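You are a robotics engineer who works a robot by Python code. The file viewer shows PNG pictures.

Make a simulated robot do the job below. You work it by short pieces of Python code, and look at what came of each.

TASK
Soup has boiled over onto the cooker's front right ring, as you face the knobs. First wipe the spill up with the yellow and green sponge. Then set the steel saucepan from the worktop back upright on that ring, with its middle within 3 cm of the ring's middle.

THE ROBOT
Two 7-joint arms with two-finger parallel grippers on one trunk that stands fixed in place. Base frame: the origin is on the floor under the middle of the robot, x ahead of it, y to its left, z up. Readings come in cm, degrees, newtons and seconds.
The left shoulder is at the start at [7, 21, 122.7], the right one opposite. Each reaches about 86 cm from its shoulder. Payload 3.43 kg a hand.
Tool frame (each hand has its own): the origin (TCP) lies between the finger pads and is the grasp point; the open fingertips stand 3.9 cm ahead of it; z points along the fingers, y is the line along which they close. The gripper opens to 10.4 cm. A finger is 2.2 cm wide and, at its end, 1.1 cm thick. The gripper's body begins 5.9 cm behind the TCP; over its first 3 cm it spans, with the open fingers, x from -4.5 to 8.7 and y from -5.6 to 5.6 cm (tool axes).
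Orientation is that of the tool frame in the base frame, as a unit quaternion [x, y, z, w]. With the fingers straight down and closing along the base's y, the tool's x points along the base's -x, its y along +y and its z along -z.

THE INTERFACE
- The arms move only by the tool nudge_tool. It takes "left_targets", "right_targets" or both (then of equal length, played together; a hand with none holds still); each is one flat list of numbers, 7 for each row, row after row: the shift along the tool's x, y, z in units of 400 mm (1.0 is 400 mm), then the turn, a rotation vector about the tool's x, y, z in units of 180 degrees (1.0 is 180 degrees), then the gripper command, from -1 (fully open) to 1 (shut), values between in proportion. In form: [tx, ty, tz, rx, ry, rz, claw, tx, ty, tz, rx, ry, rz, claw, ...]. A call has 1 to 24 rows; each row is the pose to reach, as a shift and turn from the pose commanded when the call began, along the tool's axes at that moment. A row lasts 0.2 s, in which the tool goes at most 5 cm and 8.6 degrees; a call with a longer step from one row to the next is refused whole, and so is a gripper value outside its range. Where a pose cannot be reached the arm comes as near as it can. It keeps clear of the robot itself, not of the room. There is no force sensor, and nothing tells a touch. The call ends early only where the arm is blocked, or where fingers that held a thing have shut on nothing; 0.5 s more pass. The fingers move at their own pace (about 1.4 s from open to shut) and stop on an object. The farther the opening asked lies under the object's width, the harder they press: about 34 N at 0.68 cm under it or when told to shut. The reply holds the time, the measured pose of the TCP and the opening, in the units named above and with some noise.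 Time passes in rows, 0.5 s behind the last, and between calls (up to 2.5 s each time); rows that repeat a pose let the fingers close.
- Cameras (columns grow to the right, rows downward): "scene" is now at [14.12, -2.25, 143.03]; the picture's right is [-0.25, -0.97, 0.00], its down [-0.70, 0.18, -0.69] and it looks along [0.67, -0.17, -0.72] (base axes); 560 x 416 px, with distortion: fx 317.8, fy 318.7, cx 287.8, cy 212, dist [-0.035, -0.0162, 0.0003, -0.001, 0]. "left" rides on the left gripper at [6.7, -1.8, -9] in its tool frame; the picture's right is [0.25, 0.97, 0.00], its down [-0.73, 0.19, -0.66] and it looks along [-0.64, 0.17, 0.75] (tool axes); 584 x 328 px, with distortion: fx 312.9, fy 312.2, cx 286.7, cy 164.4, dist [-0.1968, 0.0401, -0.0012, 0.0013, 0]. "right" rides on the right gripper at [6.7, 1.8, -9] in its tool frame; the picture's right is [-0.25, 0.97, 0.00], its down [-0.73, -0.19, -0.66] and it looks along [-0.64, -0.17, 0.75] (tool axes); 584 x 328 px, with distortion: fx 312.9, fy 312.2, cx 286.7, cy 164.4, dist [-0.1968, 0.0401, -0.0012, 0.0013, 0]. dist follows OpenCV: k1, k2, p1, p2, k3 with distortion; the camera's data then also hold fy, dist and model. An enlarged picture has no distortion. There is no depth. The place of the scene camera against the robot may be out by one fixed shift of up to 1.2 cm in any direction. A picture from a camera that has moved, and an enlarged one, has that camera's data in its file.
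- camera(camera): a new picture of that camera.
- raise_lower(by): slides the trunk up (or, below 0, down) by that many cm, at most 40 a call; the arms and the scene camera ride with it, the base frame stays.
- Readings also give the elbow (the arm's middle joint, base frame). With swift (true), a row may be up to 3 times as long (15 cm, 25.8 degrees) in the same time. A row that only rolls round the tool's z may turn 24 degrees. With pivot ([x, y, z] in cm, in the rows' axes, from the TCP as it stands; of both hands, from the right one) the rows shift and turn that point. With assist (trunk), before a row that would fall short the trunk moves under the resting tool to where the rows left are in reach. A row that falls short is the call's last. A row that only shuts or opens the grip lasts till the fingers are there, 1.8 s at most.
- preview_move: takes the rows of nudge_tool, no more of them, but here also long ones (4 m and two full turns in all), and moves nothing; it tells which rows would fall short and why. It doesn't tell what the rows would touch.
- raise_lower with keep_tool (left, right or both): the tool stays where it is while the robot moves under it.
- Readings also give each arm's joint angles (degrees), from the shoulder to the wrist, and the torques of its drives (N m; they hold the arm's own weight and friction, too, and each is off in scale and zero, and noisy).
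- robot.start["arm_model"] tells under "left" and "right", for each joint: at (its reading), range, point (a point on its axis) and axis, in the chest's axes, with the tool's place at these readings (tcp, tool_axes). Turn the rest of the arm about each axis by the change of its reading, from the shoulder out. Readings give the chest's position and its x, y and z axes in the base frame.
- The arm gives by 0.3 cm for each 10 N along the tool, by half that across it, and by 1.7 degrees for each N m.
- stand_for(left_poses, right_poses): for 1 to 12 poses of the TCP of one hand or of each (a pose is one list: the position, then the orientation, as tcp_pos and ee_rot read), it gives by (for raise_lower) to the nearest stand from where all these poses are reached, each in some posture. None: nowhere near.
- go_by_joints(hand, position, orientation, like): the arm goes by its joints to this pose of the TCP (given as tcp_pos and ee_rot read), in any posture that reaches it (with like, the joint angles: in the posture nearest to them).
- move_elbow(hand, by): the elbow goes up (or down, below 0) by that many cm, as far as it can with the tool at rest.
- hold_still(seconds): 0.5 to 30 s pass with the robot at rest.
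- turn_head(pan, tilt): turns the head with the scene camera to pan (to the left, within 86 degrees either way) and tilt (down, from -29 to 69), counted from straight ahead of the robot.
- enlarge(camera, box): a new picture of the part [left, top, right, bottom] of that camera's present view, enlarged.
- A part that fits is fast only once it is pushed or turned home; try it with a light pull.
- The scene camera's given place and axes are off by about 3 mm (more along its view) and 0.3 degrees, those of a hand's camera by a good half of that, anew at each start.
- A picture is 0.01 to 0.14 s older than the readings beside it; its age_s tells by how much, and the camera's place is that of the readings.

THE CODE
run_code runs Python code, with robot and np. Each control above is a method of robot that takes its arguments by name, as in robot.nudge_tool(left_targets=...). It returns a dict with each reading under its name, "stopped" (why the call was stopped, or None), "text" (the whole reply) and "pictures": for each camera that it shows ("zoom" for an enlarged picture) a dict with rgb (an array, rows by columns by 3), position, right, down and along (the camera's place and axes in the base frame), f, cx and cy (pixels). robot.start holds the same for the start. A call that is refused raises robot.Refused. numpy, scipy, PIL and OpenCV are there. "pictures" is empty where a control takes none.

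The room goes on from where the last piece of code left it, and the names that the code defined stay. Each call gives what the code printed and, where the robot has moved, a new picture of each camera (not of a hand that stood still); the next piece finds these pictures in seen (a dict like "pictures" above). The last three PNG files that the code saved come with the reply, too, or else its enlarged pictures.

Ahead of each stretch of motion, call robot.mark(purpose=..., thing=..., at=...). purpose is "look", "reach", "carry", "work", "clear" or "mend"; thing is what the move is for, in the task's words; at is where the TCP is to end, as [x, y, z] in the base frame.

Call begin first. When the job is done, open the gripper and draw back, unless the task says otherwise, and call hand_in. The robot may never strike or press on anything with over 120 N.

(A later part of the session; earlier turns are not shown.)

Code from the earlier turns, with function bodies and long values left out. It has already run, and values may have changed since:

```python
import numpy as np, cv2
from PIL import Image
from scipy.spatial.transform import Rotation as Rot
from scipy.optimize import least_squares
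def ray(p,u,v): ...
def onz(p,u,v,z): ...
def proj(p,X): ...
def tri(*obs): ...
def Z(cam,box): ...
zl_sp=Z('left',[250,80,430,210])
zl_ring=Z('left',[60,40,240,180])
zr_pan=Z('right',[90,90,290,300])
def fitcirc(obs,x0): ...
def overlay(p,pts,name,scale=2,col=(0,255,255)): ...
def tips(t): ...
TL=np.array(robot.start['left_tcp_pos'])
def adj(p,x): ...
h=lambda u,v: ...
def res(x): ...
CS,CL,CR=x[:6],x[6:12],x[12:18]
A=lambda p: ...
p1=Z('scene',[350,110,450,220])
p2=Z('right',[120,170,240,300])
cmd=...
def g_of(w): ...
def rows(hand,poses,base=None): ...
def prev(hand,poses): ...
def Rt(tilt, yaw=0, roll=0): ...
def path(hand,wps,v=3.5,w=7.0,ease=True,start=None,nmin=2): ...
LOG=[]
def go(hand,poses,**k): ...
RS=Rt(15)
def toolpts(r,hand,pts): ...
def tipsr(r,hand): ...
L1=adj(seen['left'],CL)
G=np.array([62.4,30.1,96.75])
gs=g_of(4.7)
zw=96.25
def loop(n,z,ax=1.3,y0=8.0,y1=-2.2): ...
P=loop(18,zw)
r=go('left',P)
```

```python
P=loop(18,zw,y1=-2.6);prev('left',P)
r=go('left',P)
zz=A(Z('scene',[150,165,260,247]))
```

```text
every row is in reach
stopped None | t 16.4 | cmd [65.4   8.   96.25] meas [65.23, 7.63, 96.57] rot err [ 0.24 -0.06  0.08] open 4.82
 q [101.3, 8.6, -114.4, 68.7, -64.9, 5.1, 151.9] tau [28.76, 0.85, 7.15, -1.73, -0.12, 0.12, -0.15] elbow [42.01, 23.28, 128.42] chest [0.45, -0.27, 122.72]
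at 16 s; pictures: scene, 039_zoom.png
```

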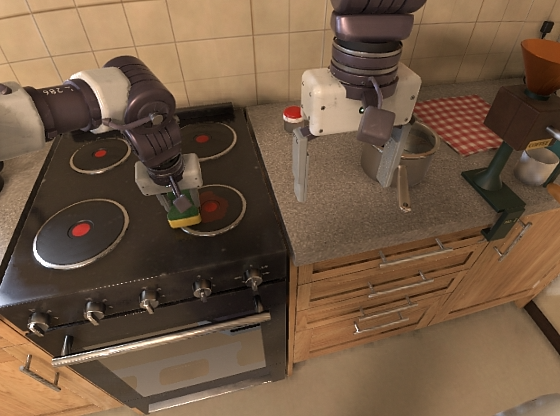

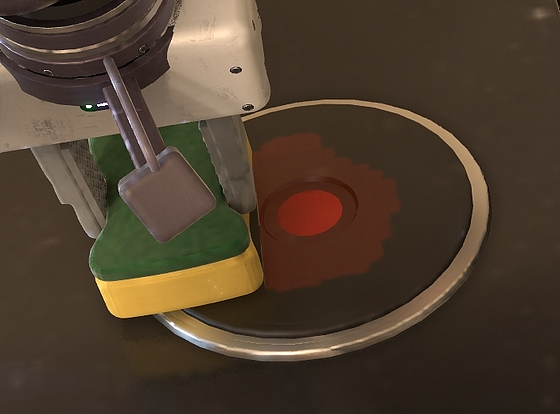

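```python
import os;print(sorted(os.listdir('.'))[-12:])
def ortho(p,x0=56,x1=76,y0=-8,y1=12,z=91.8,s=25):
    xs=np.linspace(x1,x0,int((x1-x0)*s));ys=np.linspace(y1,y0,int((y1-y0)*s))
    X,Y=np.meshgrid(xs,ys,indexing='ij');uv=proj(p,np.c_[X.ravel(),Y.ravel(),np.full(X.size,z)]).reshape(*X.shape,2).astype(np.float32)
    return cv2.remap(p['rgb'],uv[...,0],uv[...,1],cv2.INTER_LINEAR)
def samp(p,pts,z=91.8):
    o=[]
    for x_,y_ in pts:
        o.append(ortho(p,x_-.35,x_+.35,y_-.35,y_+.35,z,15).reshape(-1,3).mean(0).round(0).tolist())
    return o
SP=[(62.6,2.5),(63,0.3),(65,-0.7),(69,2.5),(65,-3.7)]
print([list(l['pictures'].keys()) for l in LOG])
for l in LOG[-3:]:
    if 'scene' in l['pictures']: print(samp(A(l['pictures']['scene']),SP))
print(samp(zz,SP))
AM=robot.start['arm_model']
def fk(hand,q):
    m=AM[hand];R=np.eye(3);t=np.zeros(3);pts=[];axs=[]
    for i in range(7):
        p=np.array(m['point'][i]);a=np.array(m['axis'][i]);a=a/np.linalg.norm(a)
        pts.append(R@p+t);axs.append(R@a)
        Ri=Rot.from_rotvec(a*np.radians(q[i]-m['at'][i])).as_matrix()
        t=t+R@(p-Ri@p);R=R@Ri
    return R@np.array(m['tcp'])+t,R@np.array(m['tool_axes']).T,np.array(pts),np.array(axs)
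for l in LOG:
    p,R,pts,axs=fk('left',l['left_joint angles']);J=np.cross(axs,p-pts)/100
    print(l['left_joint torques'],J[:,2].round(2),(p+l['chest position']).round(2))
z6=A(Z('scene',[150,175,230,235]));overlay(z6,list(tipsr(r,'left')),'a.png')
Image.fromarray(robot.camera(camera='left')['pictures']['left']['rgb']).save('b.png')
```

```text
['.link', '.mark', '.new', '.shown', 'a.png', 'b.png', 'f1.png', 'f2.png', 'now.json', 'pics', 'printed.txt']
[[], [], [], [], []]
[[77.0, 40.0, 25.0], [79.0, 42.0, 28.0], [81.0, 43.0, 29.0], [83.0, 46.0, 30.0], [56.0, 44.0, 32.0]]
[27.5, -2.74, 9.6, -1.84, 0.29, -0.23, -0.01] [ 0.54 -0.03  0.27 -0.12  0.05 -0.04 -0.  ] [ 61.32  30.06 100.35]
[27.88, -3.11, 9.13, -1.72, 0.32, -0.16, -0.06] [ 0.55 -0.03  0.27 -0.11  0.05 -0.04  0.  ] [62.06 30.09 97.41]
[27.96, 0.32, 7.49, -2.04, 0.28, -0.07, -0.04] [ 0.58  0.03  0.21 -0.13  0.03 -0.05  0.  ] [64.88  7.78 97.02]
[28.56, 0.18, 6.48, -1.83, -0.24, 0.15, -0.12] [ 0.58  0.03  0.21 -0.11  0.04 -0.05  0.  ] [65.25  7.73 96.95]
[28.76, 0.85, 7.15, -1.73, -0.12, 0.12, -0.15] [ 0.58  0.03  0.22 -0.11  0.04 -0.05  0.  ] [64.88  7.36 97.05]
at 16 s; pictures: a.png, b.png
```

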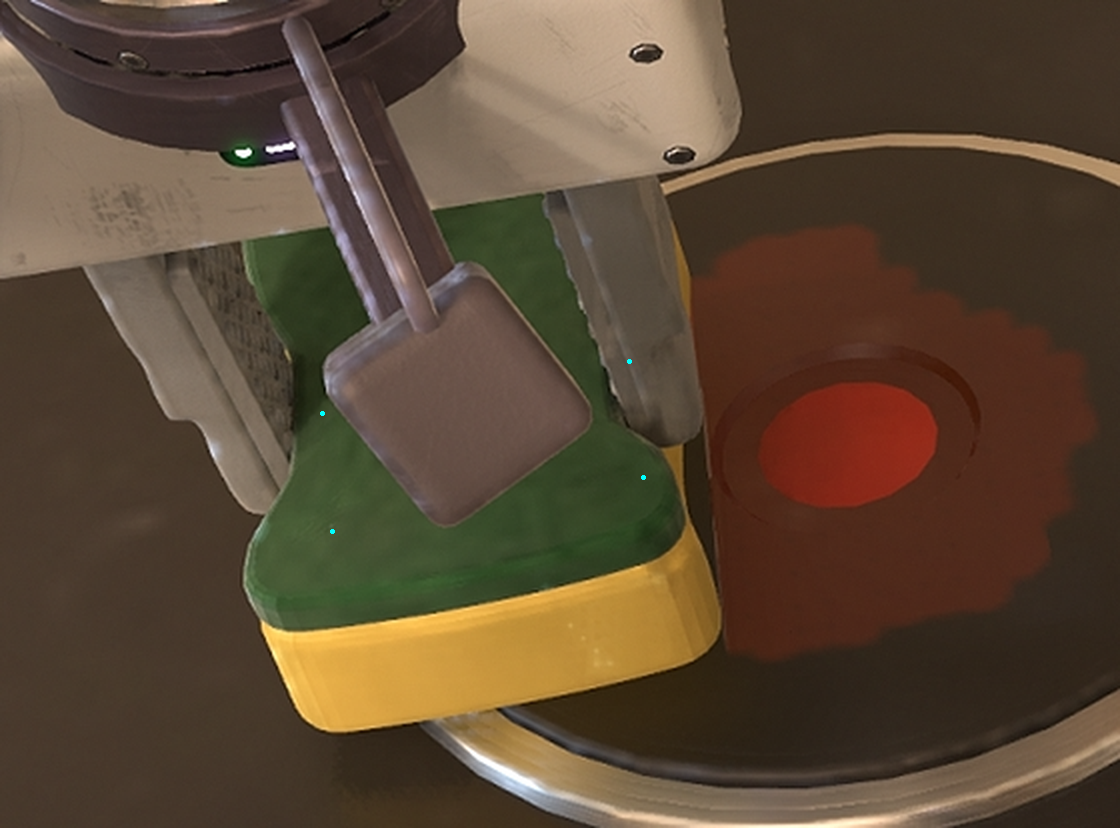

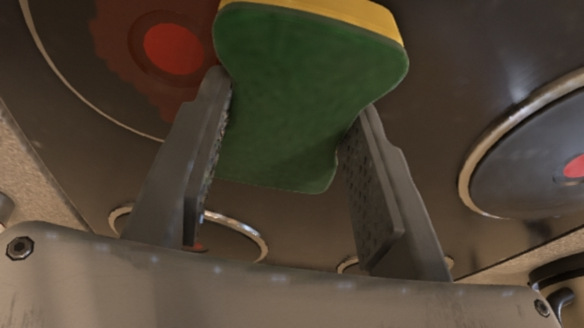

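```python
print(sorted(os.listdir('pics'))[-14:])
zq=A(Z('scene',[130,150,270,254]))
old=dict(zq);old['rgb']=np.array(Image.open('pics/035_zoom.png').convert('RGB'))
print(samp(old,SP));print(samp(zq,SP))
rc=robot.camera(camera='left');Lc=adj(rc['pictures']['left'],CL)
Rm=Rot.from_quat(r['left_ee_rot']);Tm=np.array(r['left_tcp_pos'])
def intool(p,u,v,ax,val):
    o,d=ray(p,u,v);o=Rm.inv().apply(o-Tm);d=Rm.inv().apply(d);return (o+d*(val-o[ax])/d[ax]).round(2)
print('pad back corners now',intool(Lc,402,248,1,2.41),intool(Lc,369,272,1,2.41),intool(Lc,194,202,0,1.0),intool(Lc,195,250,0,-1.0))
Rm=Rot.from_quat(LOG[0]['left_ee_rot']);Tm=np.array(LOG[0]['left_tcp_pos'])
print('at 8.5',intool(L1,443,222,1,4.24),intool(L1,405,257,1,4.24),intool(L1,128,161,0,1.0),intool(L1,136,214,0,-1.0),'tips',intool(L1,388,100,1,4.24),intool(L1,194,53,0,1.0))
Rm=Rot.from_quat(robot.start['left_ee_rot']);Tm=TL
q=adj(zl_ring,CL);print('at 10.4',intool(q,199,249,0,1.0),'tips',intool(q,369,41,0,1.0),intool(adj(zl_sp,CL),442,56,1,5.2))
print('sponge bottom',tri((z6,*h(262,622)),(Lc,410,48)))
```

```text
['036_scene.json', '036_scene.png', '039_zoom.json', '039_zoom.png', '040_left.json', '040_left.png', '040_right.json', '040_right.png', '040_scene.json', '040_scene.png', '041_zoom.json', '041_zoom.png', '042_left.json', '042_left.png']
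[[89.0, 41.0, 25.0], [92.0, 43.0, 27.0], [94.0, 44.0, 28.0], [94.0, 47.0, 29.0], [56.0, 44.0, 33.0]]
[[77.0, 39.0, 25.0], [79.0, 42.0, 28.0], [81.0, 43.0, 29.0], [83.0, 46.0, 30.0], [56.0, 44.0, 33.0]]
pad back corners now [ 1.27  2.41 -4.86] [-0.44  2.41 -4.54] [ 1.   -2.54 -4.23] [-1.   -2.43 -4.24]
at 8.5 [ 1.19  4.24 -3.78] [-0.93  4.24 -3.6 ] [ 1.   -4.39 -3.38] [-1.   -4.31 -3.46] tips [1.3  4.24 2.91] [ 1.   -4.36  3.75]
at 10.4 [ 1.   -5.37 -2.87] tips [ 1.   -5.35  4.17] [1.12 5.2  3.75]
sponge bottom (array([61.29, 10.54, 94.73]), [0.03, 0.03])
at 16 s; pictures: 043_zoom.png
```

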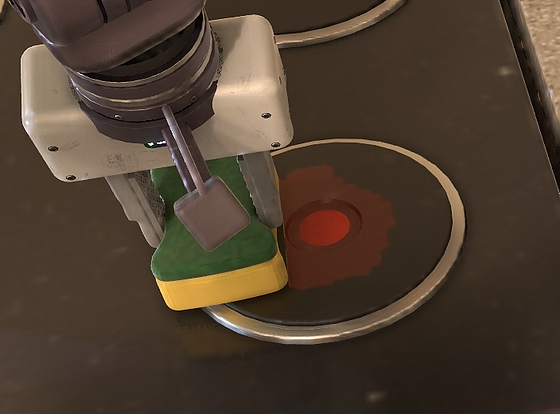

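```python
zw=95.65
P=loop(18,zw,y1=-2.6);prev('left',P)
r=go('left',P)
zz=A(Z('scene',[150,165,260,247]));print(samp(zz,SP))
```

```text
every row is in reach
stopped None | t 20.3 | cmd [65.4   8.   95.65] meas [65.25, 7.56, 95.96] rot err [ 0.48 -0.4   0.17] open 4.82
 q [100.9, 8.9, -114.8, 68.9, -63.9, 4.8, 152.1] tau [25.02, 1.57, 5.0, -1.55, -0.56, 0.14, -0.14] elbow [42.11, 23.5, 127.91] chest [0.41, -0.28, 122.67]
[[68.0, 39.0, 26.0], [70.0, 41.0, 28.0], [72.0, 43.0, 30.0], [74.0, 45.0, 30.0], [56.0, 44.0, 33.0]]
at 20 s; pictures: scene, left, 047_zoom.png
```

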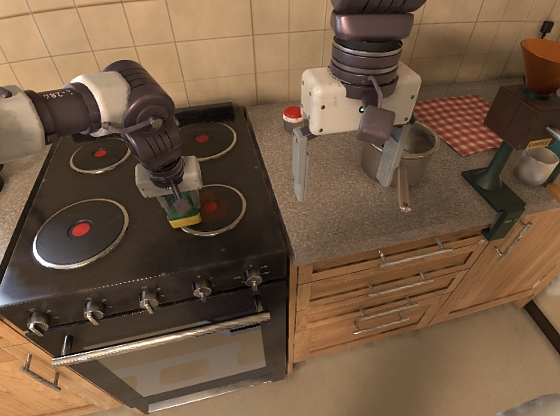

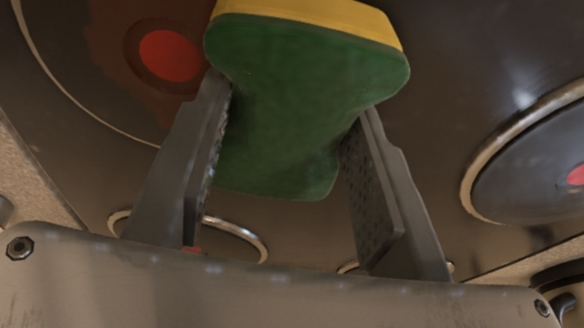

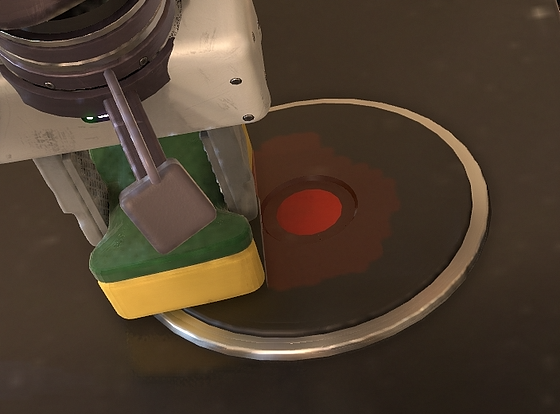

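```python
P=loop(12,zw,y0=8.0,y1=-2.8)[:6]+loop(12,zw,y0=9.4,y1=-2.8)[6:]+loop(12,zw,y0=9.4,y1=-2.8);prev('left',P)
robot.mark(purpose='work',thing='spill on the front right ring',at=[65.4,9.4,zw])
r=go('left',P)
zz=A(Z('scene',[150,165,260,247]));print(samp(zz,SP))
o=ortho(zz).astype(float);Image.fromarray(np.hstack([np.clip(o*2,0,255),np.repeat(np.clip((o[...,0]/(o[...,1]+1)-1.1)*500,0,255)[...,None],3,2)]).astype(np.uint8)).save('a.png');Image.fromarray(zz['rgb']).save('b.png')
```

```text
every row is in reach
stopped None | t 25.5 | cmd [65.4   9.4  95.65] meas [65.18, 9.38, 96.0] rot err [ 0.36 -0.29  0.07] open 4.82
 q [101.3, 11.1, -115.4, 70.7, -63.4, 4.7, 151.7] tau [27.0, 0.22, 5.89, -1.57, -0.24, 0.1, -0.08] elbow [41.92, 25.22, 128.57] chest [0.42, -0.27, 122.71]
[[61.0, 40.0, 28.0], [62.0, 40.0, 29.0], [64.0, 43.0, 31.0], [67.0, 46.0, 32.0], [57.0, 44.0, 33.0]]
at 26 s; pictures: scene, left, a.png, b.png
```

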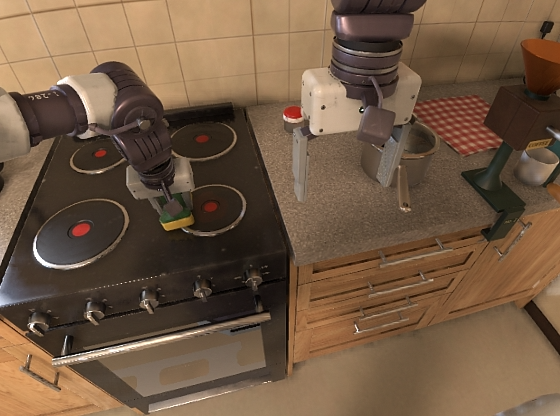

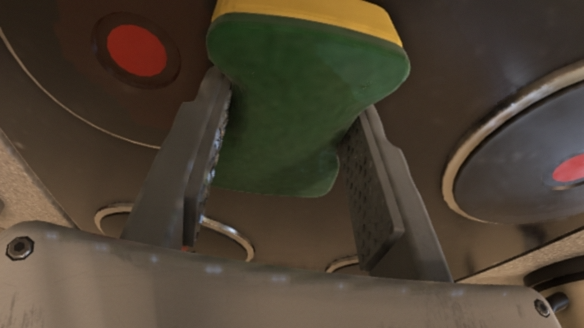

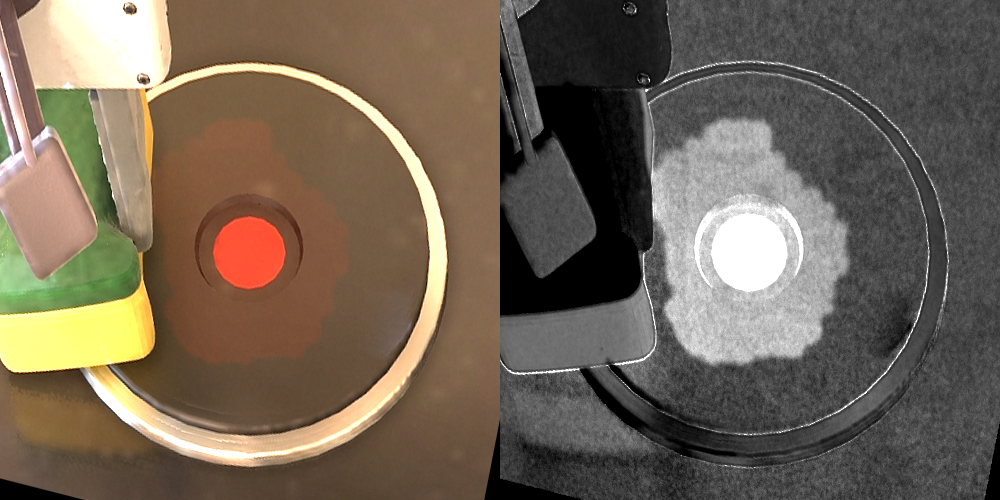

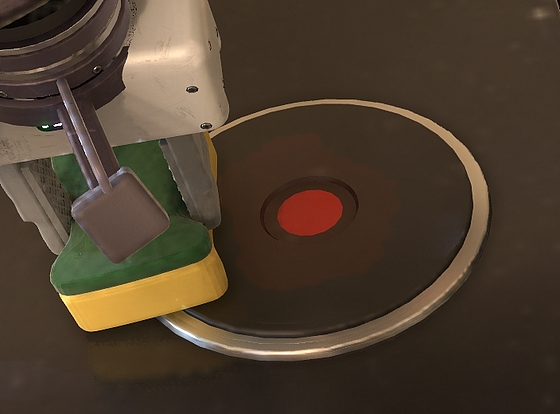

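```python
def film():
    zz=A(Z('scene',[150,165,260,247]));s=samp(zz,SP);print(s,[round(a[0]-1.28*a[1],1) for a in s])
    o=ortho(zz).astype(float);Image.fromarray(np.hstack([np.clip(o*2,0,255),np.repeat(np.clip((o[...,0]/(o[...,1]+1)-1.1)*500,0,255)[...,None],3,2)]).astype(np.uint8)).save('a.png');Image.fromarray(zz['rgb']).save('b.png')
P=loop(12,zw,y0=9.4,y1=-3.0)*2
r=go('left',P);film()
```

```text
stopped None | t 30.8 | cmd [65.4   9.4  95.65] meas [65.06, 8.81, 95.99] rot err [ 0.36 -0.29  0.07] open 4.82
 q [100.3, 10.9, -113.3, 70.0, -65.0, 3.5, 150.8] tau [27.07, 0.18, 5.93, -1.67, -0.36, 0.19, -0.22] elbow [42.22, 24.61, 127.72] chest [0.44, -0.28, 122.75]
[[55.0, 40.0, 28.0], [56.0, 41.0, 29.0], [59.0, 43.0, 32.0], [62.0, 45.0, 32.0], [57.0, 44.0, 33.0]] [3.8, 3.5, 4.0, 4.4, 0.7]
at 31 s; pictures: scene, left, a.png, b.png
```

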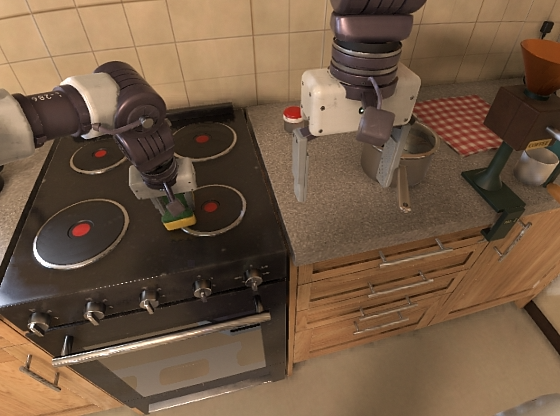

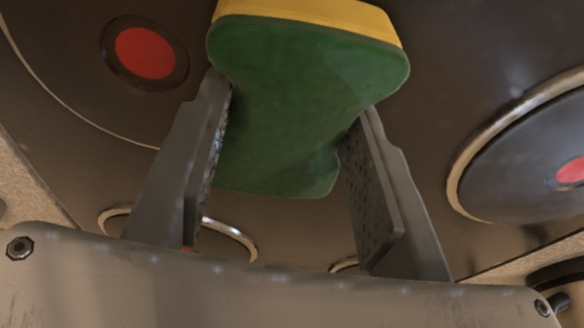

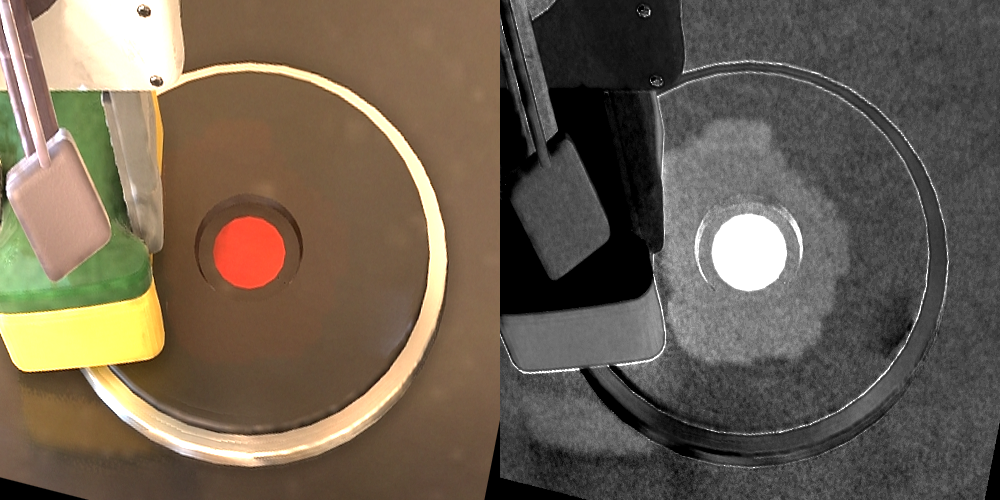

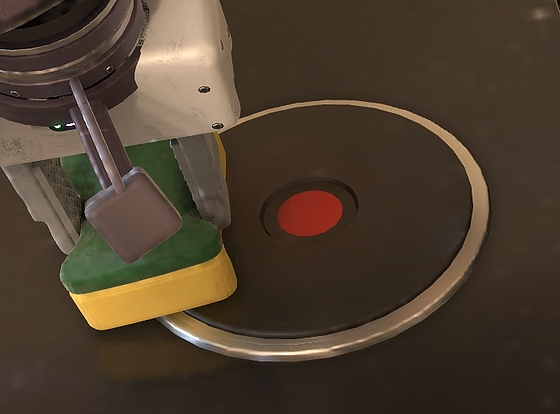

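```python
P=loop(12,zw,ax=1.5,y0=9.4,y1=-3.0)*2
r=go('left',P);film()
```

```text
stopped None | t 36.2 | cmd [65.4   9.4  95.65] meas [65.5, 9.14, 95.94] rot err [ 0.36 -0.4   0.07] open 4.82
 q [101.0, 10.5, -115.1, 69.3, -63.6, 4.9, 150.8] tau [26.12, 1.18, 5.75, -1.24, -0.41, 0.14, -0.11] elbow [42.1, 24.67, 128.28] chest [0.42, -0.15, 122.62]
[[54.0, 40.0, 28.0], [54.0, 41.0, 29.0], [57.0, 43.0, 32.0], [61.0, 45.0, 32.0], [57.0, 44.0, 33.0]] [2.8, 1.5, 2.0, 3.4, 0.7]
at 36 s; pictures: scene, left, a.png, b.png
```

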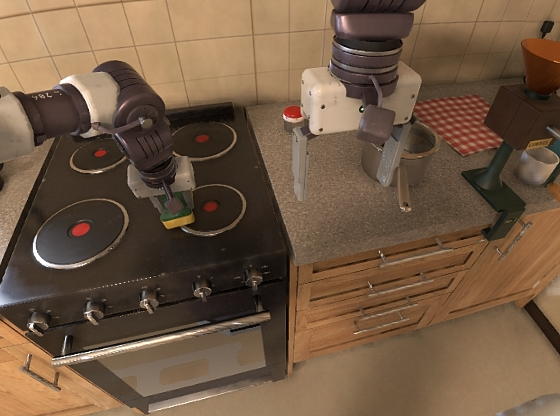

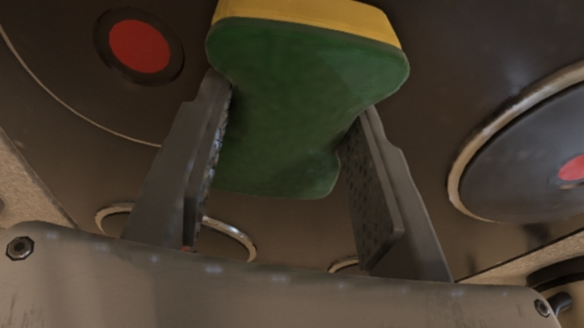

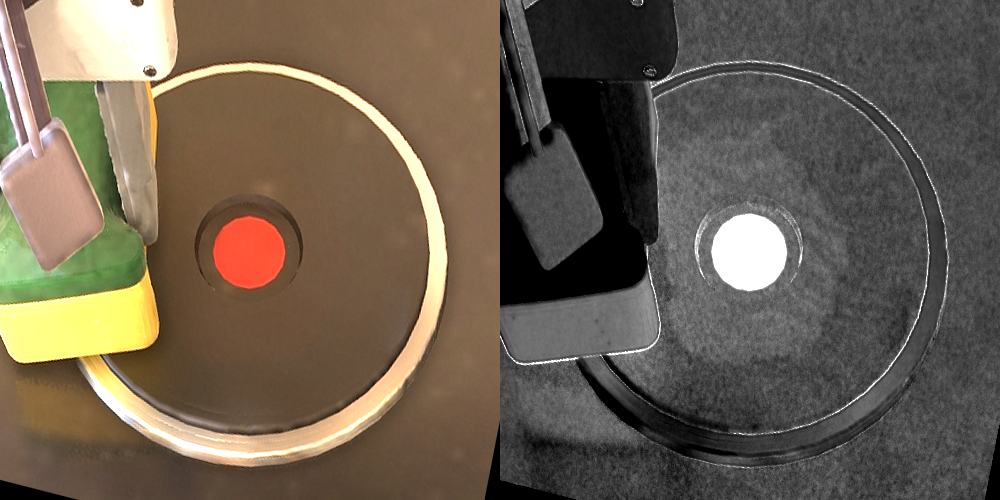

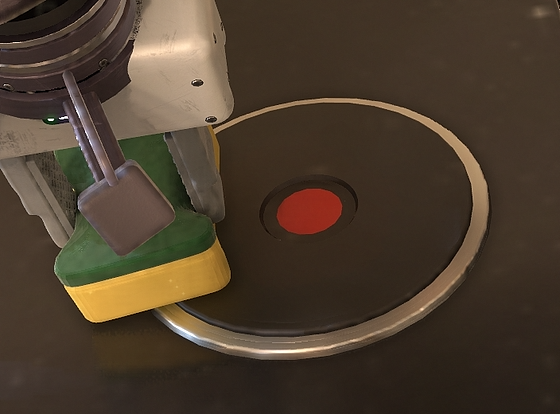

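```python
E=np.array([62.4,30.1,96.15])
P=path('left',[((65.2,10.4,99.2),RS,gs),((63.8,19.5,100.8),RS,gs),((62.5,29.0,99.2),RS,gs),(E,RS,gs)],v=3.2)
prev('left',P)
robot.mark(purpose='carry',thing='yellow and green sponge',at=E.tolist())
r=go('left',P);film()
zz=Z('scene',[0,180,140,284]);Image.fromarray(zz['rgb']).save('c.png')
```

```text
every row is in reach
stopped None | t 38.7 | cmd [62.4  30.1  96.15] meas [62.17, 29.96, 96.33] rot err [ 0.26 -0.17  0.2 ] open 4.82
 q [104.9, 39.0, -118.4, 83.2, -61.2, 3.0, 134.9] tau [24.4, -1.84, 7.79, -1.66, 0.11, -0.18, -0.14] elbow [35.61, 40.97, 128.9] chest [0.39, -0.02, 122.76]
[[60.0, 47.0, 36.0], [62.0, 49.0, 40.0], [63.0, 49.0, 38.0], [66.0, 51.0, 39.0], [60.0, 47.0, 36.0]] [-0.2, -0.7, 0.3, 0.7, -0.2]
at 39 s; pictures: scene, left, a.png, b.png, c.png
```

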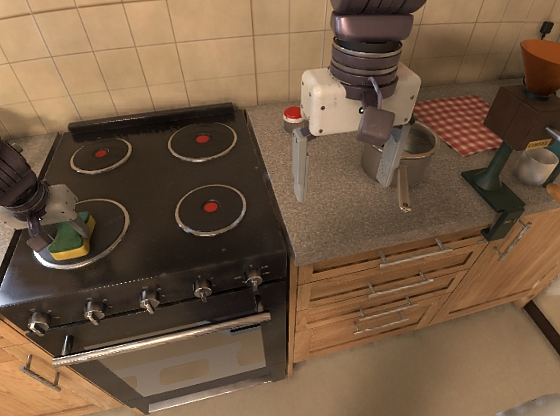

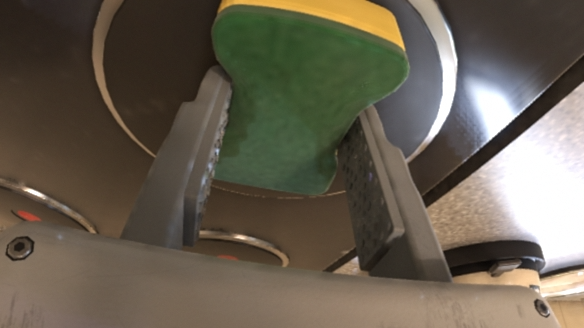

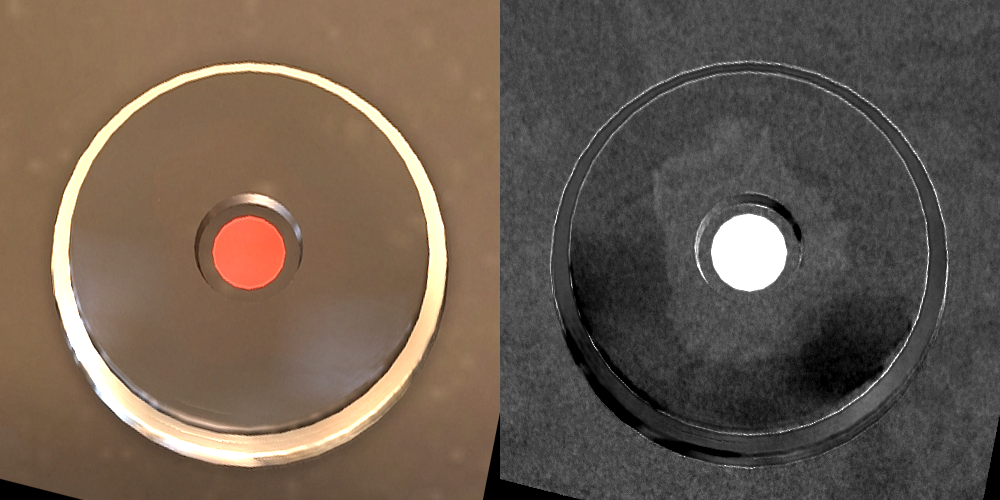

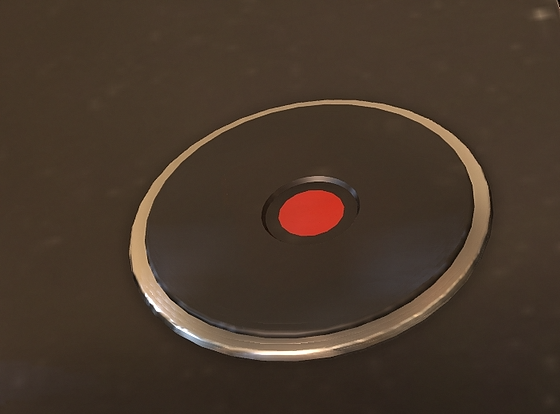

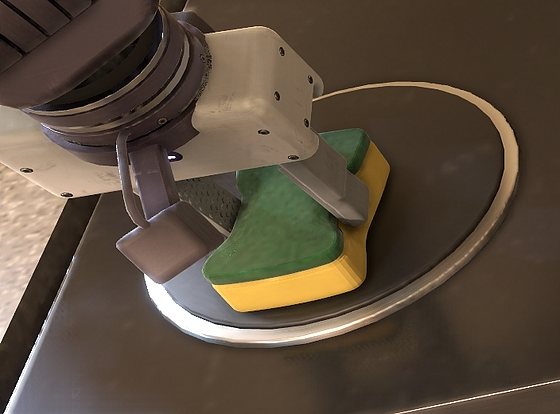

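```python
st=(E,RS,g_of(8.2))
P=[st]+path('left',[((61.3,30.1,101),RS,g_of(8.8)),((50,29,115),RS,-1)],start=st)
prev('left',P)
robot.mark(purpose='clear',thing='yellow and green sponge',at=[50,29,115])
r=go('left',P)
# pan fit
def circ_res(p,pts,c,R):
    out=[]
    for u,v in pts:
        Q=onz(p,u,v,c[2]);out.append((np.hypot(Q[0]-c[0],Q[1]-c[1])-R)/np.linalg.norm(Q-p['position'])*60)
    return out
o1=[(432,122),(415,80),(380,55),(345,41),(415,158),(375,177),(320,185),(283,183),(200,159),(175,141)];o2=[(270,113),(320,128),(365,162),(389,205),(372,238),(330,256),(280,261)]
s=least_squares(lambda x:circ_res(A(p1),o1,x[:3],x[3])+circ_res(adj(p2,CR),o2,x[:3],x[3]),[68,-44,101,8]);print(s.x.round(2),s.fun.round(2))
p4=Z('scene',[370,155,446,220])
```

```text
every row is in reach
stopped None | t 41.9 | cmd [ 50.  29. 115.] meas [49.85, 28.87, 114.95] rot err [0.03 0.07 0.23] open 10.41
 q [138.6, 46.2, -121.7, 113.0, -75.3, 18.2, 152.6] tau [19.54, -6.79, 9.47, -3.08, 0.15, -0.08, -0.15] elbow [25.95, 44.79, 141.47] chest [0.37, 0.04, 122.67]
[ 69.46 -44.94 100.9    9.09] [-0.17  0.04  0.02 -0.1  -0.1  -0.06  0.12  0.23  0.39  0.21 -0.11  0.07
 -0.41 -0.14  0.01  0.04  0.19]
at 42 s; pictures: scene, left, 066_zoom.png
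```

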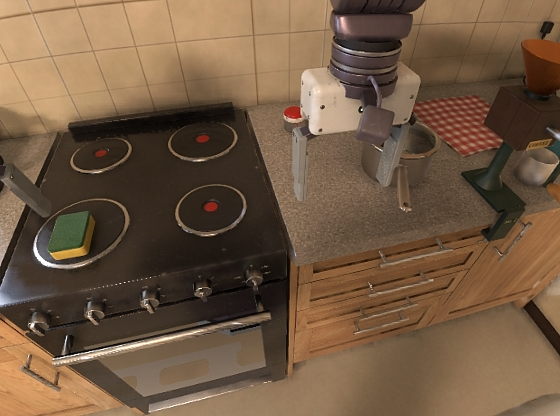

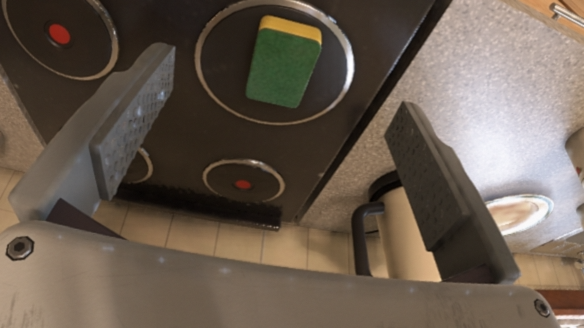

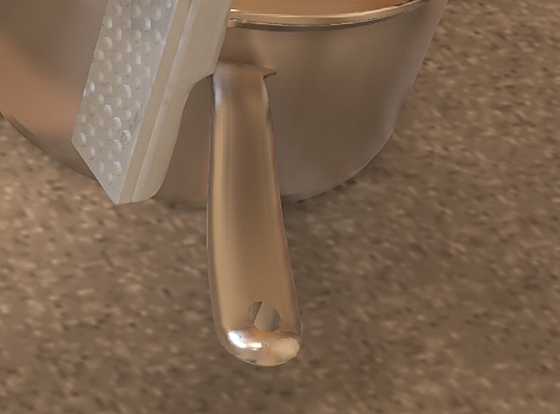

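```python
rr=LOG[-2];Rm=Rot.from_quat(rr['left_ee_rot']);Tm=np.array(rr['left_tcp_pos']);q=A(zz)
for uv in [(262,27),(280,33),(308,60),(319,100),(318,145),(305,160),(265,132),(225,70),(323,88),(316,68),(276,52),(310,80),(310,137)]:
    print(uv,intool(q,*uv,1,-5.5),intool(q,*uv,0,-4.5))
PC=s.x[:3].copy()
# handle in the vertical plane through pan centre
for z in (98.5,99.5,100.5,101.5):
    print(z,[onz(A(p4),*uv,z)[:2].round(1).tolist() for uv in[(241,66),(243,130),(245,200),(253,280),(263,316),(262,362)]],'w',[round(float(np.linalg.norm(onz(A(p4),a,v,z)-onz(A(p4),b,v,z))),2) for a,b,v in[(213,269,100),(207,281,200),(211,296,300)]])
print(tri((A(p4),262,352),(adj(zr_pan,CR),238,48)))
Image.fromarray(zz['rgb'][:220,150:380]).resize((920,880),Image.LANCZOS).save('a.png')
```

```text
(262, 27) [ -1.52  -5.5  -11.8 ] [-4.5  -3.3  -8.07]
(280, 33) [ -2.11  -5.5  -10.44] [-4.5  -3.77 -7.41]
(308, 60) [-2.16 -5.5  -8.05] [-4.5  -3.8  -4.93]
(319, 100) [-0.62 -5.5  -6.84] [-4.5  -2.57 -1.32]
(318, 145) [ 1.75 -5.5  -6.62] [-4.5  -0.43  2.96]
(305, 160) [ 3.07 -5.5  -7.57] [-4.5   0.89  4.28]
(265, 132) [  3.36  -5.5  -10.78] [-4.5   1.19  0.84]
(225, 70) [  2.11  -5.5  -13.92] [-4.5  -0.09 -5.15]
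(323, 88) [-1.46 -5.5  -6.59] [-4.5  -3.25 -2.34]
(316, 68) [-2.16 -5.5  -7.32] [-4.5  -3.8  -4.16]
(276, 52) [ -0.96  -5.5  -10.59] [-4.5  -2.85 -5.97]
(310, 80) [-1.21 -5.5  -7.74] [-4.5  -3.06 -3.21]
(310, 137) [ 1.71 -5.5  -7.33] [-4.5  -0.48  2.04]
98.5 [[61.7, -41.3], [58.5, -39.7], [55.2, -38.0], [51.7, -36.3], [50.1, -35.8], [48.3, -34.8]] w [1.96, 2.46, 2.68]
99.5 [[60.6, -40.5], [57.4, -38.8], [54.2, -37.1], [50.8, -35.6], [49.3, -35.1], [47.6, -34.1]] w [1.92, 2.4, 2.62]
100.5 [[59.5, -39.6], [56.4, -38.0], [53.3, -36.3], [49.9, -34.8], [48.5, -34.3], [46.8, -33.3]] w [1.87, 2.35, 2.56]
101.5 [[58.4, -38.7], [55.4, -37.1], [52.3, -35.5], [49.1, -34.0], [47.6, -33.5], [46.0, -32.6]] w [1.83, 2.29, 2.5]
(array([ 47.03, -33.65, 100.72]), [0.23, 0.23])
at 42 s; pictures: a.png
```

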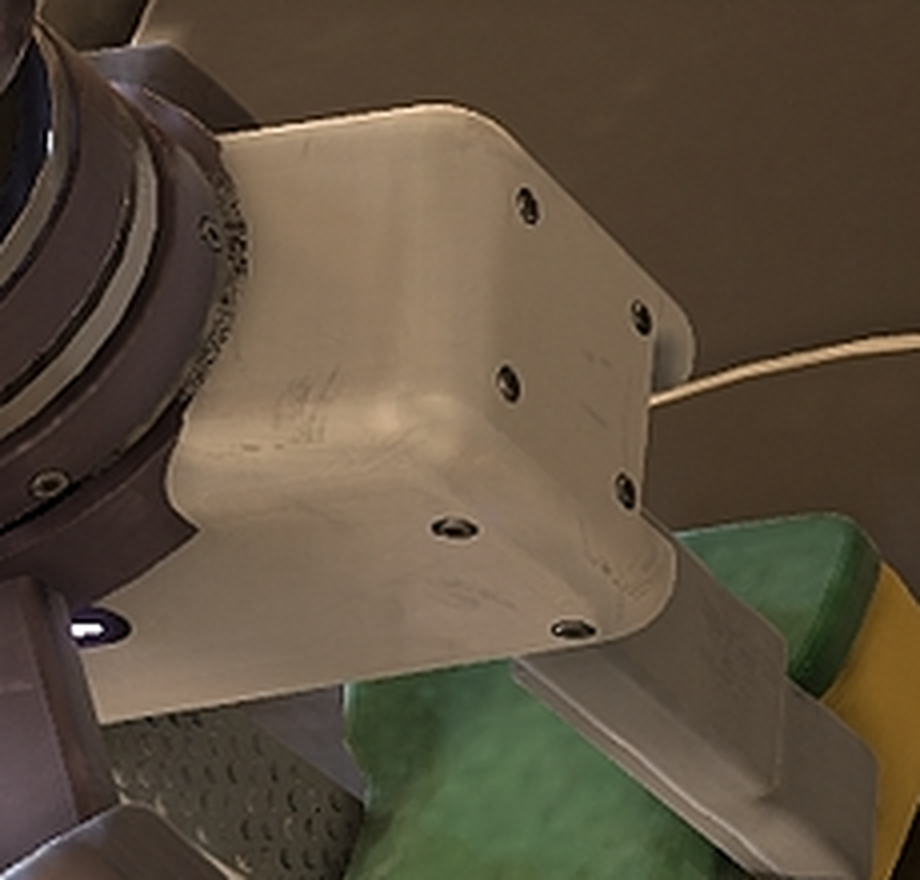

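```python
yaw0=np.degrees(np.arctan2(PC[1]+33.65,PC[0]-47.03));print(yaw0)
def dirv(y): return np.array([np.cos(np.radians(y)),np.sin(np.radians(y)),0])
RP=Rt(45,yaw0,180)
print(np.degrees((cmd['right'][1].inv()*RP).as_rotvec()))
GP=np.r_[PC[:2],98.5]-12.2*dirv(yaw0)
PRE=GP-4.5*dirv(yaw0)+[0,0,8.5];print(GP,PRE)
PA=path('right',[(PRE,RP,g_of(6.5))],w=8.2);print(len(PA))
prev('right',PA[1::2]+[PA[-1]])
for yf in (10,30,48):
    RF=Rt(45,yf,180);F=np.array([66,2,100])-12.2*dirv(yf)
    prev('right',PA[1::2]+[(GP,RP,0),(GP+[0,0,7],RP,0),((GP+F)/2+[-2,0,7],Rt(45,(yf+yaw0)/2,180),0),(F+[0,0,5],RF,0),(F,RF,0),(F-7*dirv(yf)+[0,0,11],RF,0)])
```

```text
-26.712912721239007
[  59.06724799   14.09225384 -143.00526367]
[ 58.55898056 -39.45172904  98.5       ] [ 54.5392651  -37.42888758 107.        ]
25
every row is in reach
right hand would fall short: row 16, 17, 18 (row 16: joint 5, 7 at its end (1 is at the shoulder); short by 8.7 cm and 151.0 degrees; another posture of the arm reaches the last pose; with assist the robot looks for a place from which the rows are in reach)
right hand would fall short: row 15, 16, 17, 18 (row 15: joint 5, 7 at its end (1 is at the shoulder); short by 7.0 cm and 128.0 degrees; another posture of the arm reaches the last pose; with assist the robot looks for a place from which the rows are in reach)
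right hand would fall short: row 15, 16, 17, 18 (row 15: joint 5, 7 at its end (1 is at the shoulder); short by 5.8 cm and 115.0 degrees; another posture of the arm reaches the last pose; with assist the robot looks for a place from which the rows are in reach)
at 42 s; pictures: scene
```

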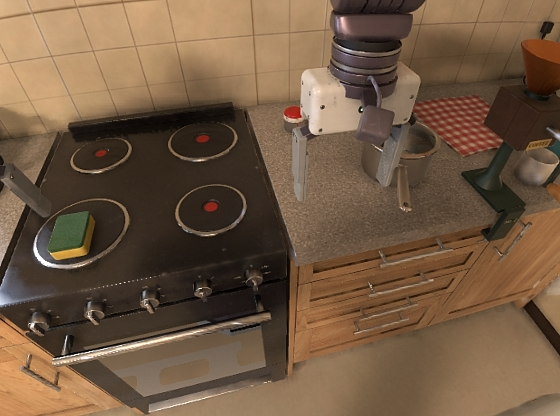

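```python
def rows(hand,poses,base=None):
    p0,R0,_=base or cmd[hand];out=[];last=np.zeros(3)
    for p,R,g in poses:
        v=(R0.inv()*R).as_rotvec();n=np.linalg.norm(v)
        if n>1e-6:
            v2=v*(1-2*np.pi/n)
            if np.linalg.norm(v2-last)<np.linalg.norm(v-last): v=v2
        last=v
        out+=list(R0.inv().apply(np.array(p)-p0)/40)+list(v/np.pi)+[g]
    return [float(v) for v in out]
def plan(yf,t=45):
    RF=Rt(t,yf,180);F=np.array([66,2,100])-12.2*dirv(yf);RG=Rt(t,yaw0,180)
    return [(GP,RG,0),(GP+[0,0,7],RG,0),((GP+F)/2+[-2,0,7],Rt(t,(yf+yaw0)/2,180),0),(F+[0,0,5],RF,0),(F,RF,0),(F-7*dirv(yf)+[0,0,11],RF,0)]
for yf in (10,30,48): prev('right',PA[1::2]+plan(yf))
def ik(hand,q0,p,R,ch):
    lo,hi=np.array(AM[hand]['range']).T
    def f(q):
        a,B,_,_=fk(hand,q)
        return np.r_[a+ch-p,np.degrees(Rot.from_matrix(R.as_matrix().T@B).as_rotvec())*.5,(q-q0)*.003,((q-(lo+hi)/2)/(hi-lo)*2)**3*.08]
    s=least_squares(f,np.clip(q0,lo+.1,hi-.1),bounds=(lo,hi));return s.x,np.linalg.norm(s.fun[:6])
q=np.array(r['right_joint angles']);ch=np.array(r['chest position'])
for p,R,g in PA[1::2]+plan(48):
    q,e=ik('right',q,p,R,ch);print(q.round(0),round(e,2),(fk('right',q)[2][3]+ch).round(0))
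```

```text
every row is in reach
every row is in reach
every row is in reach
[ 138.   31. -109.  117.  -80.   40.  169.] 0.0 [ 29. -37. 146.]
[ 140.   29. -115.  116.  -78.   39.  159.] 0.0 [ 28. -36. 147.]
[ 142.   26. -122.  114.  -77.   38.  143.] 0.0 [ 29. -34. 148.]
[ 142.   22. -129.  114.  -76.   33.  127.] 0.0 [ 29. -32. 148.]
[ 142.   20. -133.  115.  -75.   27.  112.] 0.0 [ 29. -31. 148.]
[ 141.   20. -137.  117.  -73.   19.   99.] 0.0 [ 30. -31. 148.]
[ 140.   21. -140.  120.  -73.   10.   85.] 0.0 [ 30. -32. 147.]
[ 139.   23. -142.  122.  -72.   -1.   71.] 0.0 [ 31. -33. 146.]
[ 137.   28. -143.  124.  -71.  -12.   54.] 0.0 [ 31. -36. 145.]
[ 135.   35. -144.  124.  -69.  -22.   34.] 0.0 [ 30. -40. 142.]
[ 133.   43. -142.  123.  -66.  -28.   15.] 0.0 [ 28. -44. 140.]
[ 131.   48. -139.  122.  -66.  -31.    4.] 0.0 [ 27. -46. 138.]
[ 115.   50. -137.  109.  -51.  -38.  -11.] 0.0 [ 30. -47. 131.]
[ 123.   51. -132.  111.  -62.  -31.   -9.] 0.0 [ 28. -47. 134.]
[ 119.   51. -122.  124.  -48.  -28.  -35.] 0.0 [ 29. -47. 133.]
[ 108.   38. -115.  111.  -31.  -10.  -67.] 0.0 [ 35. -41. 131.]
[ 101.   39. -115.  110.  -28.  -14.  -73.] 0.0 [ 36. -41. 127.]
[ 116.   50. -110.  122.  -41.   -5.  -64.] 0.0 [ 30. -46. 133.]
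at 42 s; pictures: scene
```

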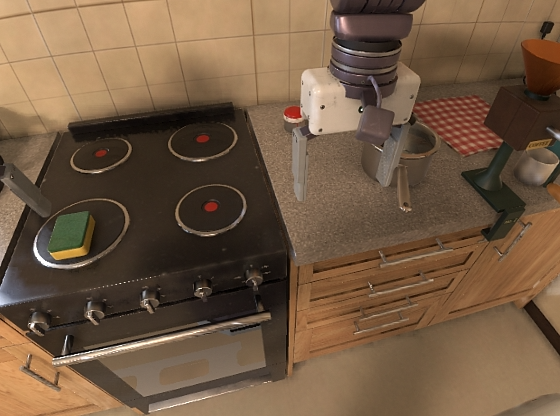

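```python
robot.mark(purpose='reach',thing='steel saucepan',at=GP.round(1).tolist())
r=go('right',PA[:10]);r_mid=r
zm=A(Z('scene',[310,40,490,230]))
def gridov(p,r,hand,name):
    pts=[[x_,0,z_] for x_ in(-4.5,-2.5,0) for z_ in(0,-5.9,-8.9,-12)]
    overlay(p,list(toolpts(r,hand,pts)),name)
gridov(zm,r,'right','a.png')
```

```text
stopped None | t 45.3 | cmd [ 46.16 -24.44 114.43] meas [45.97, -24.44, 114.32] rot err [-0.16 -0.03  0.07] open 8.83
 q [143.7, 20.2, -134.1, 117.0, -73.1, 27.6, 113.8] tau [15.88, -2.01, 3.63, -4.22, -0.67, -0.2, 0.03] elbow [28.85, -31.73, 148.79] chest [0.35, 0.04, 122.63]
at 45 s; pictures: scene, right, a.png
```

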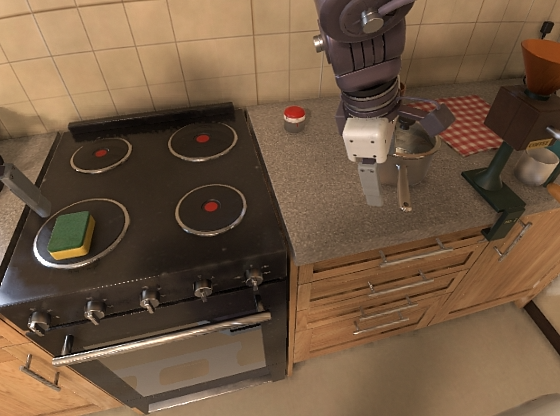

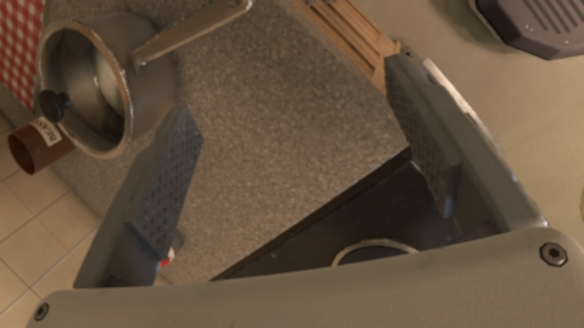

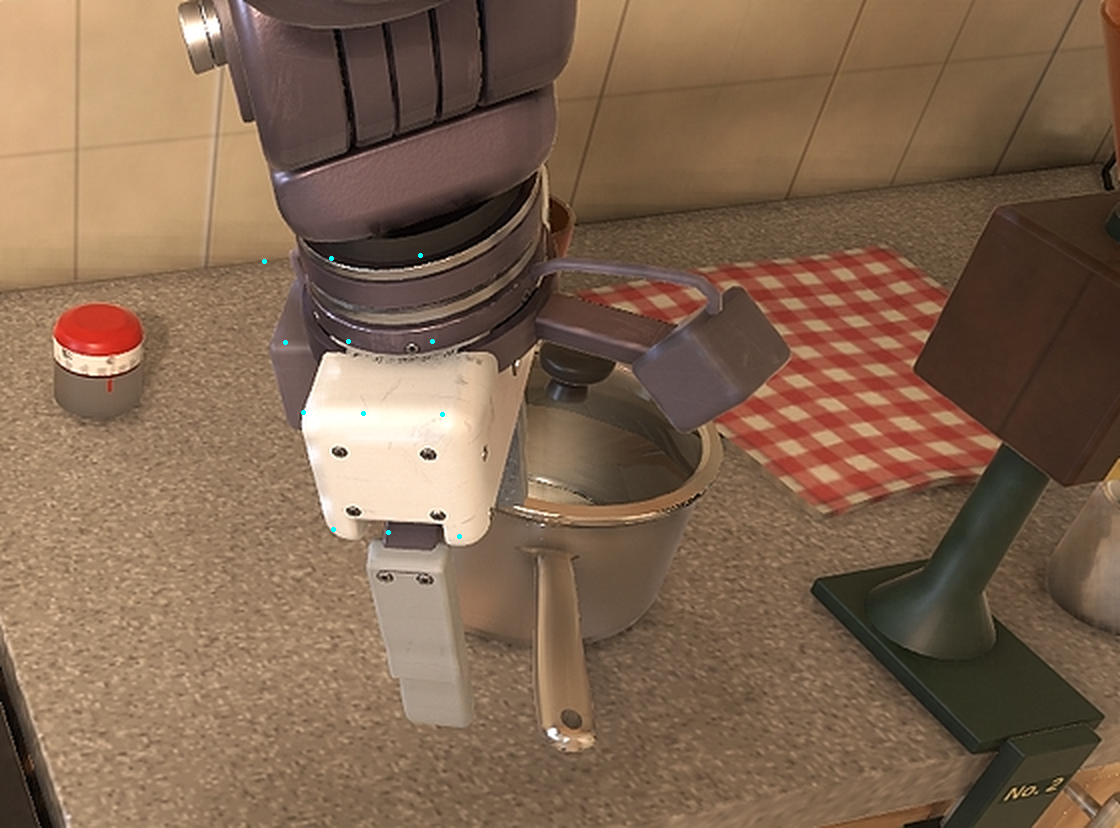

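```python
h1=adj(Z('right',[120,0,270,84]),CR);h2=adj(Z('right',[0,0,290,165]),CR);h3=A(Z('scene',[355,110,465,220]))
for n_,p in(('a',h1),('b',h2),('c',h3)): overlay(p,[],n_+'.png')
Rm=Rot.from_quat(r['right_ee_rot']);Tm=np.array(r['right_tcp_pos'])
for uv in[(286,420),(300,427),(270,345),(295,285)]: print([intool(zm,*h(*uv),1,y_).tolist() for y_ in(0,1,2,2.5)])
```

```text
[[-5.15, 0.0, -5.53], [-4.66, 1.0, -6.59], [-4.18, 2.0, -7.64], [-3.94, 2.5, -8.17]]
[[-4.73, -0.0, -5.22], [-4.26, 1.0, -6.28], [-3.79, 2.0, -7.35], [-3.55, 2.5, -7.88]]
[[-5.01, 0.0, -8.8], [-4.53, 1.0, -9.75], [-4.05, 2.0, -10.69], [-3.8, 2.5, -11.16]]
[[-3.75, -0.0, -11.11], [-3.31, 1.0, -11.98], [-2.87, 2.0, -12.84], [-2.65, 2.5, -13.28]]
at 45 s; pictures: a.png, b.png, c.png
```

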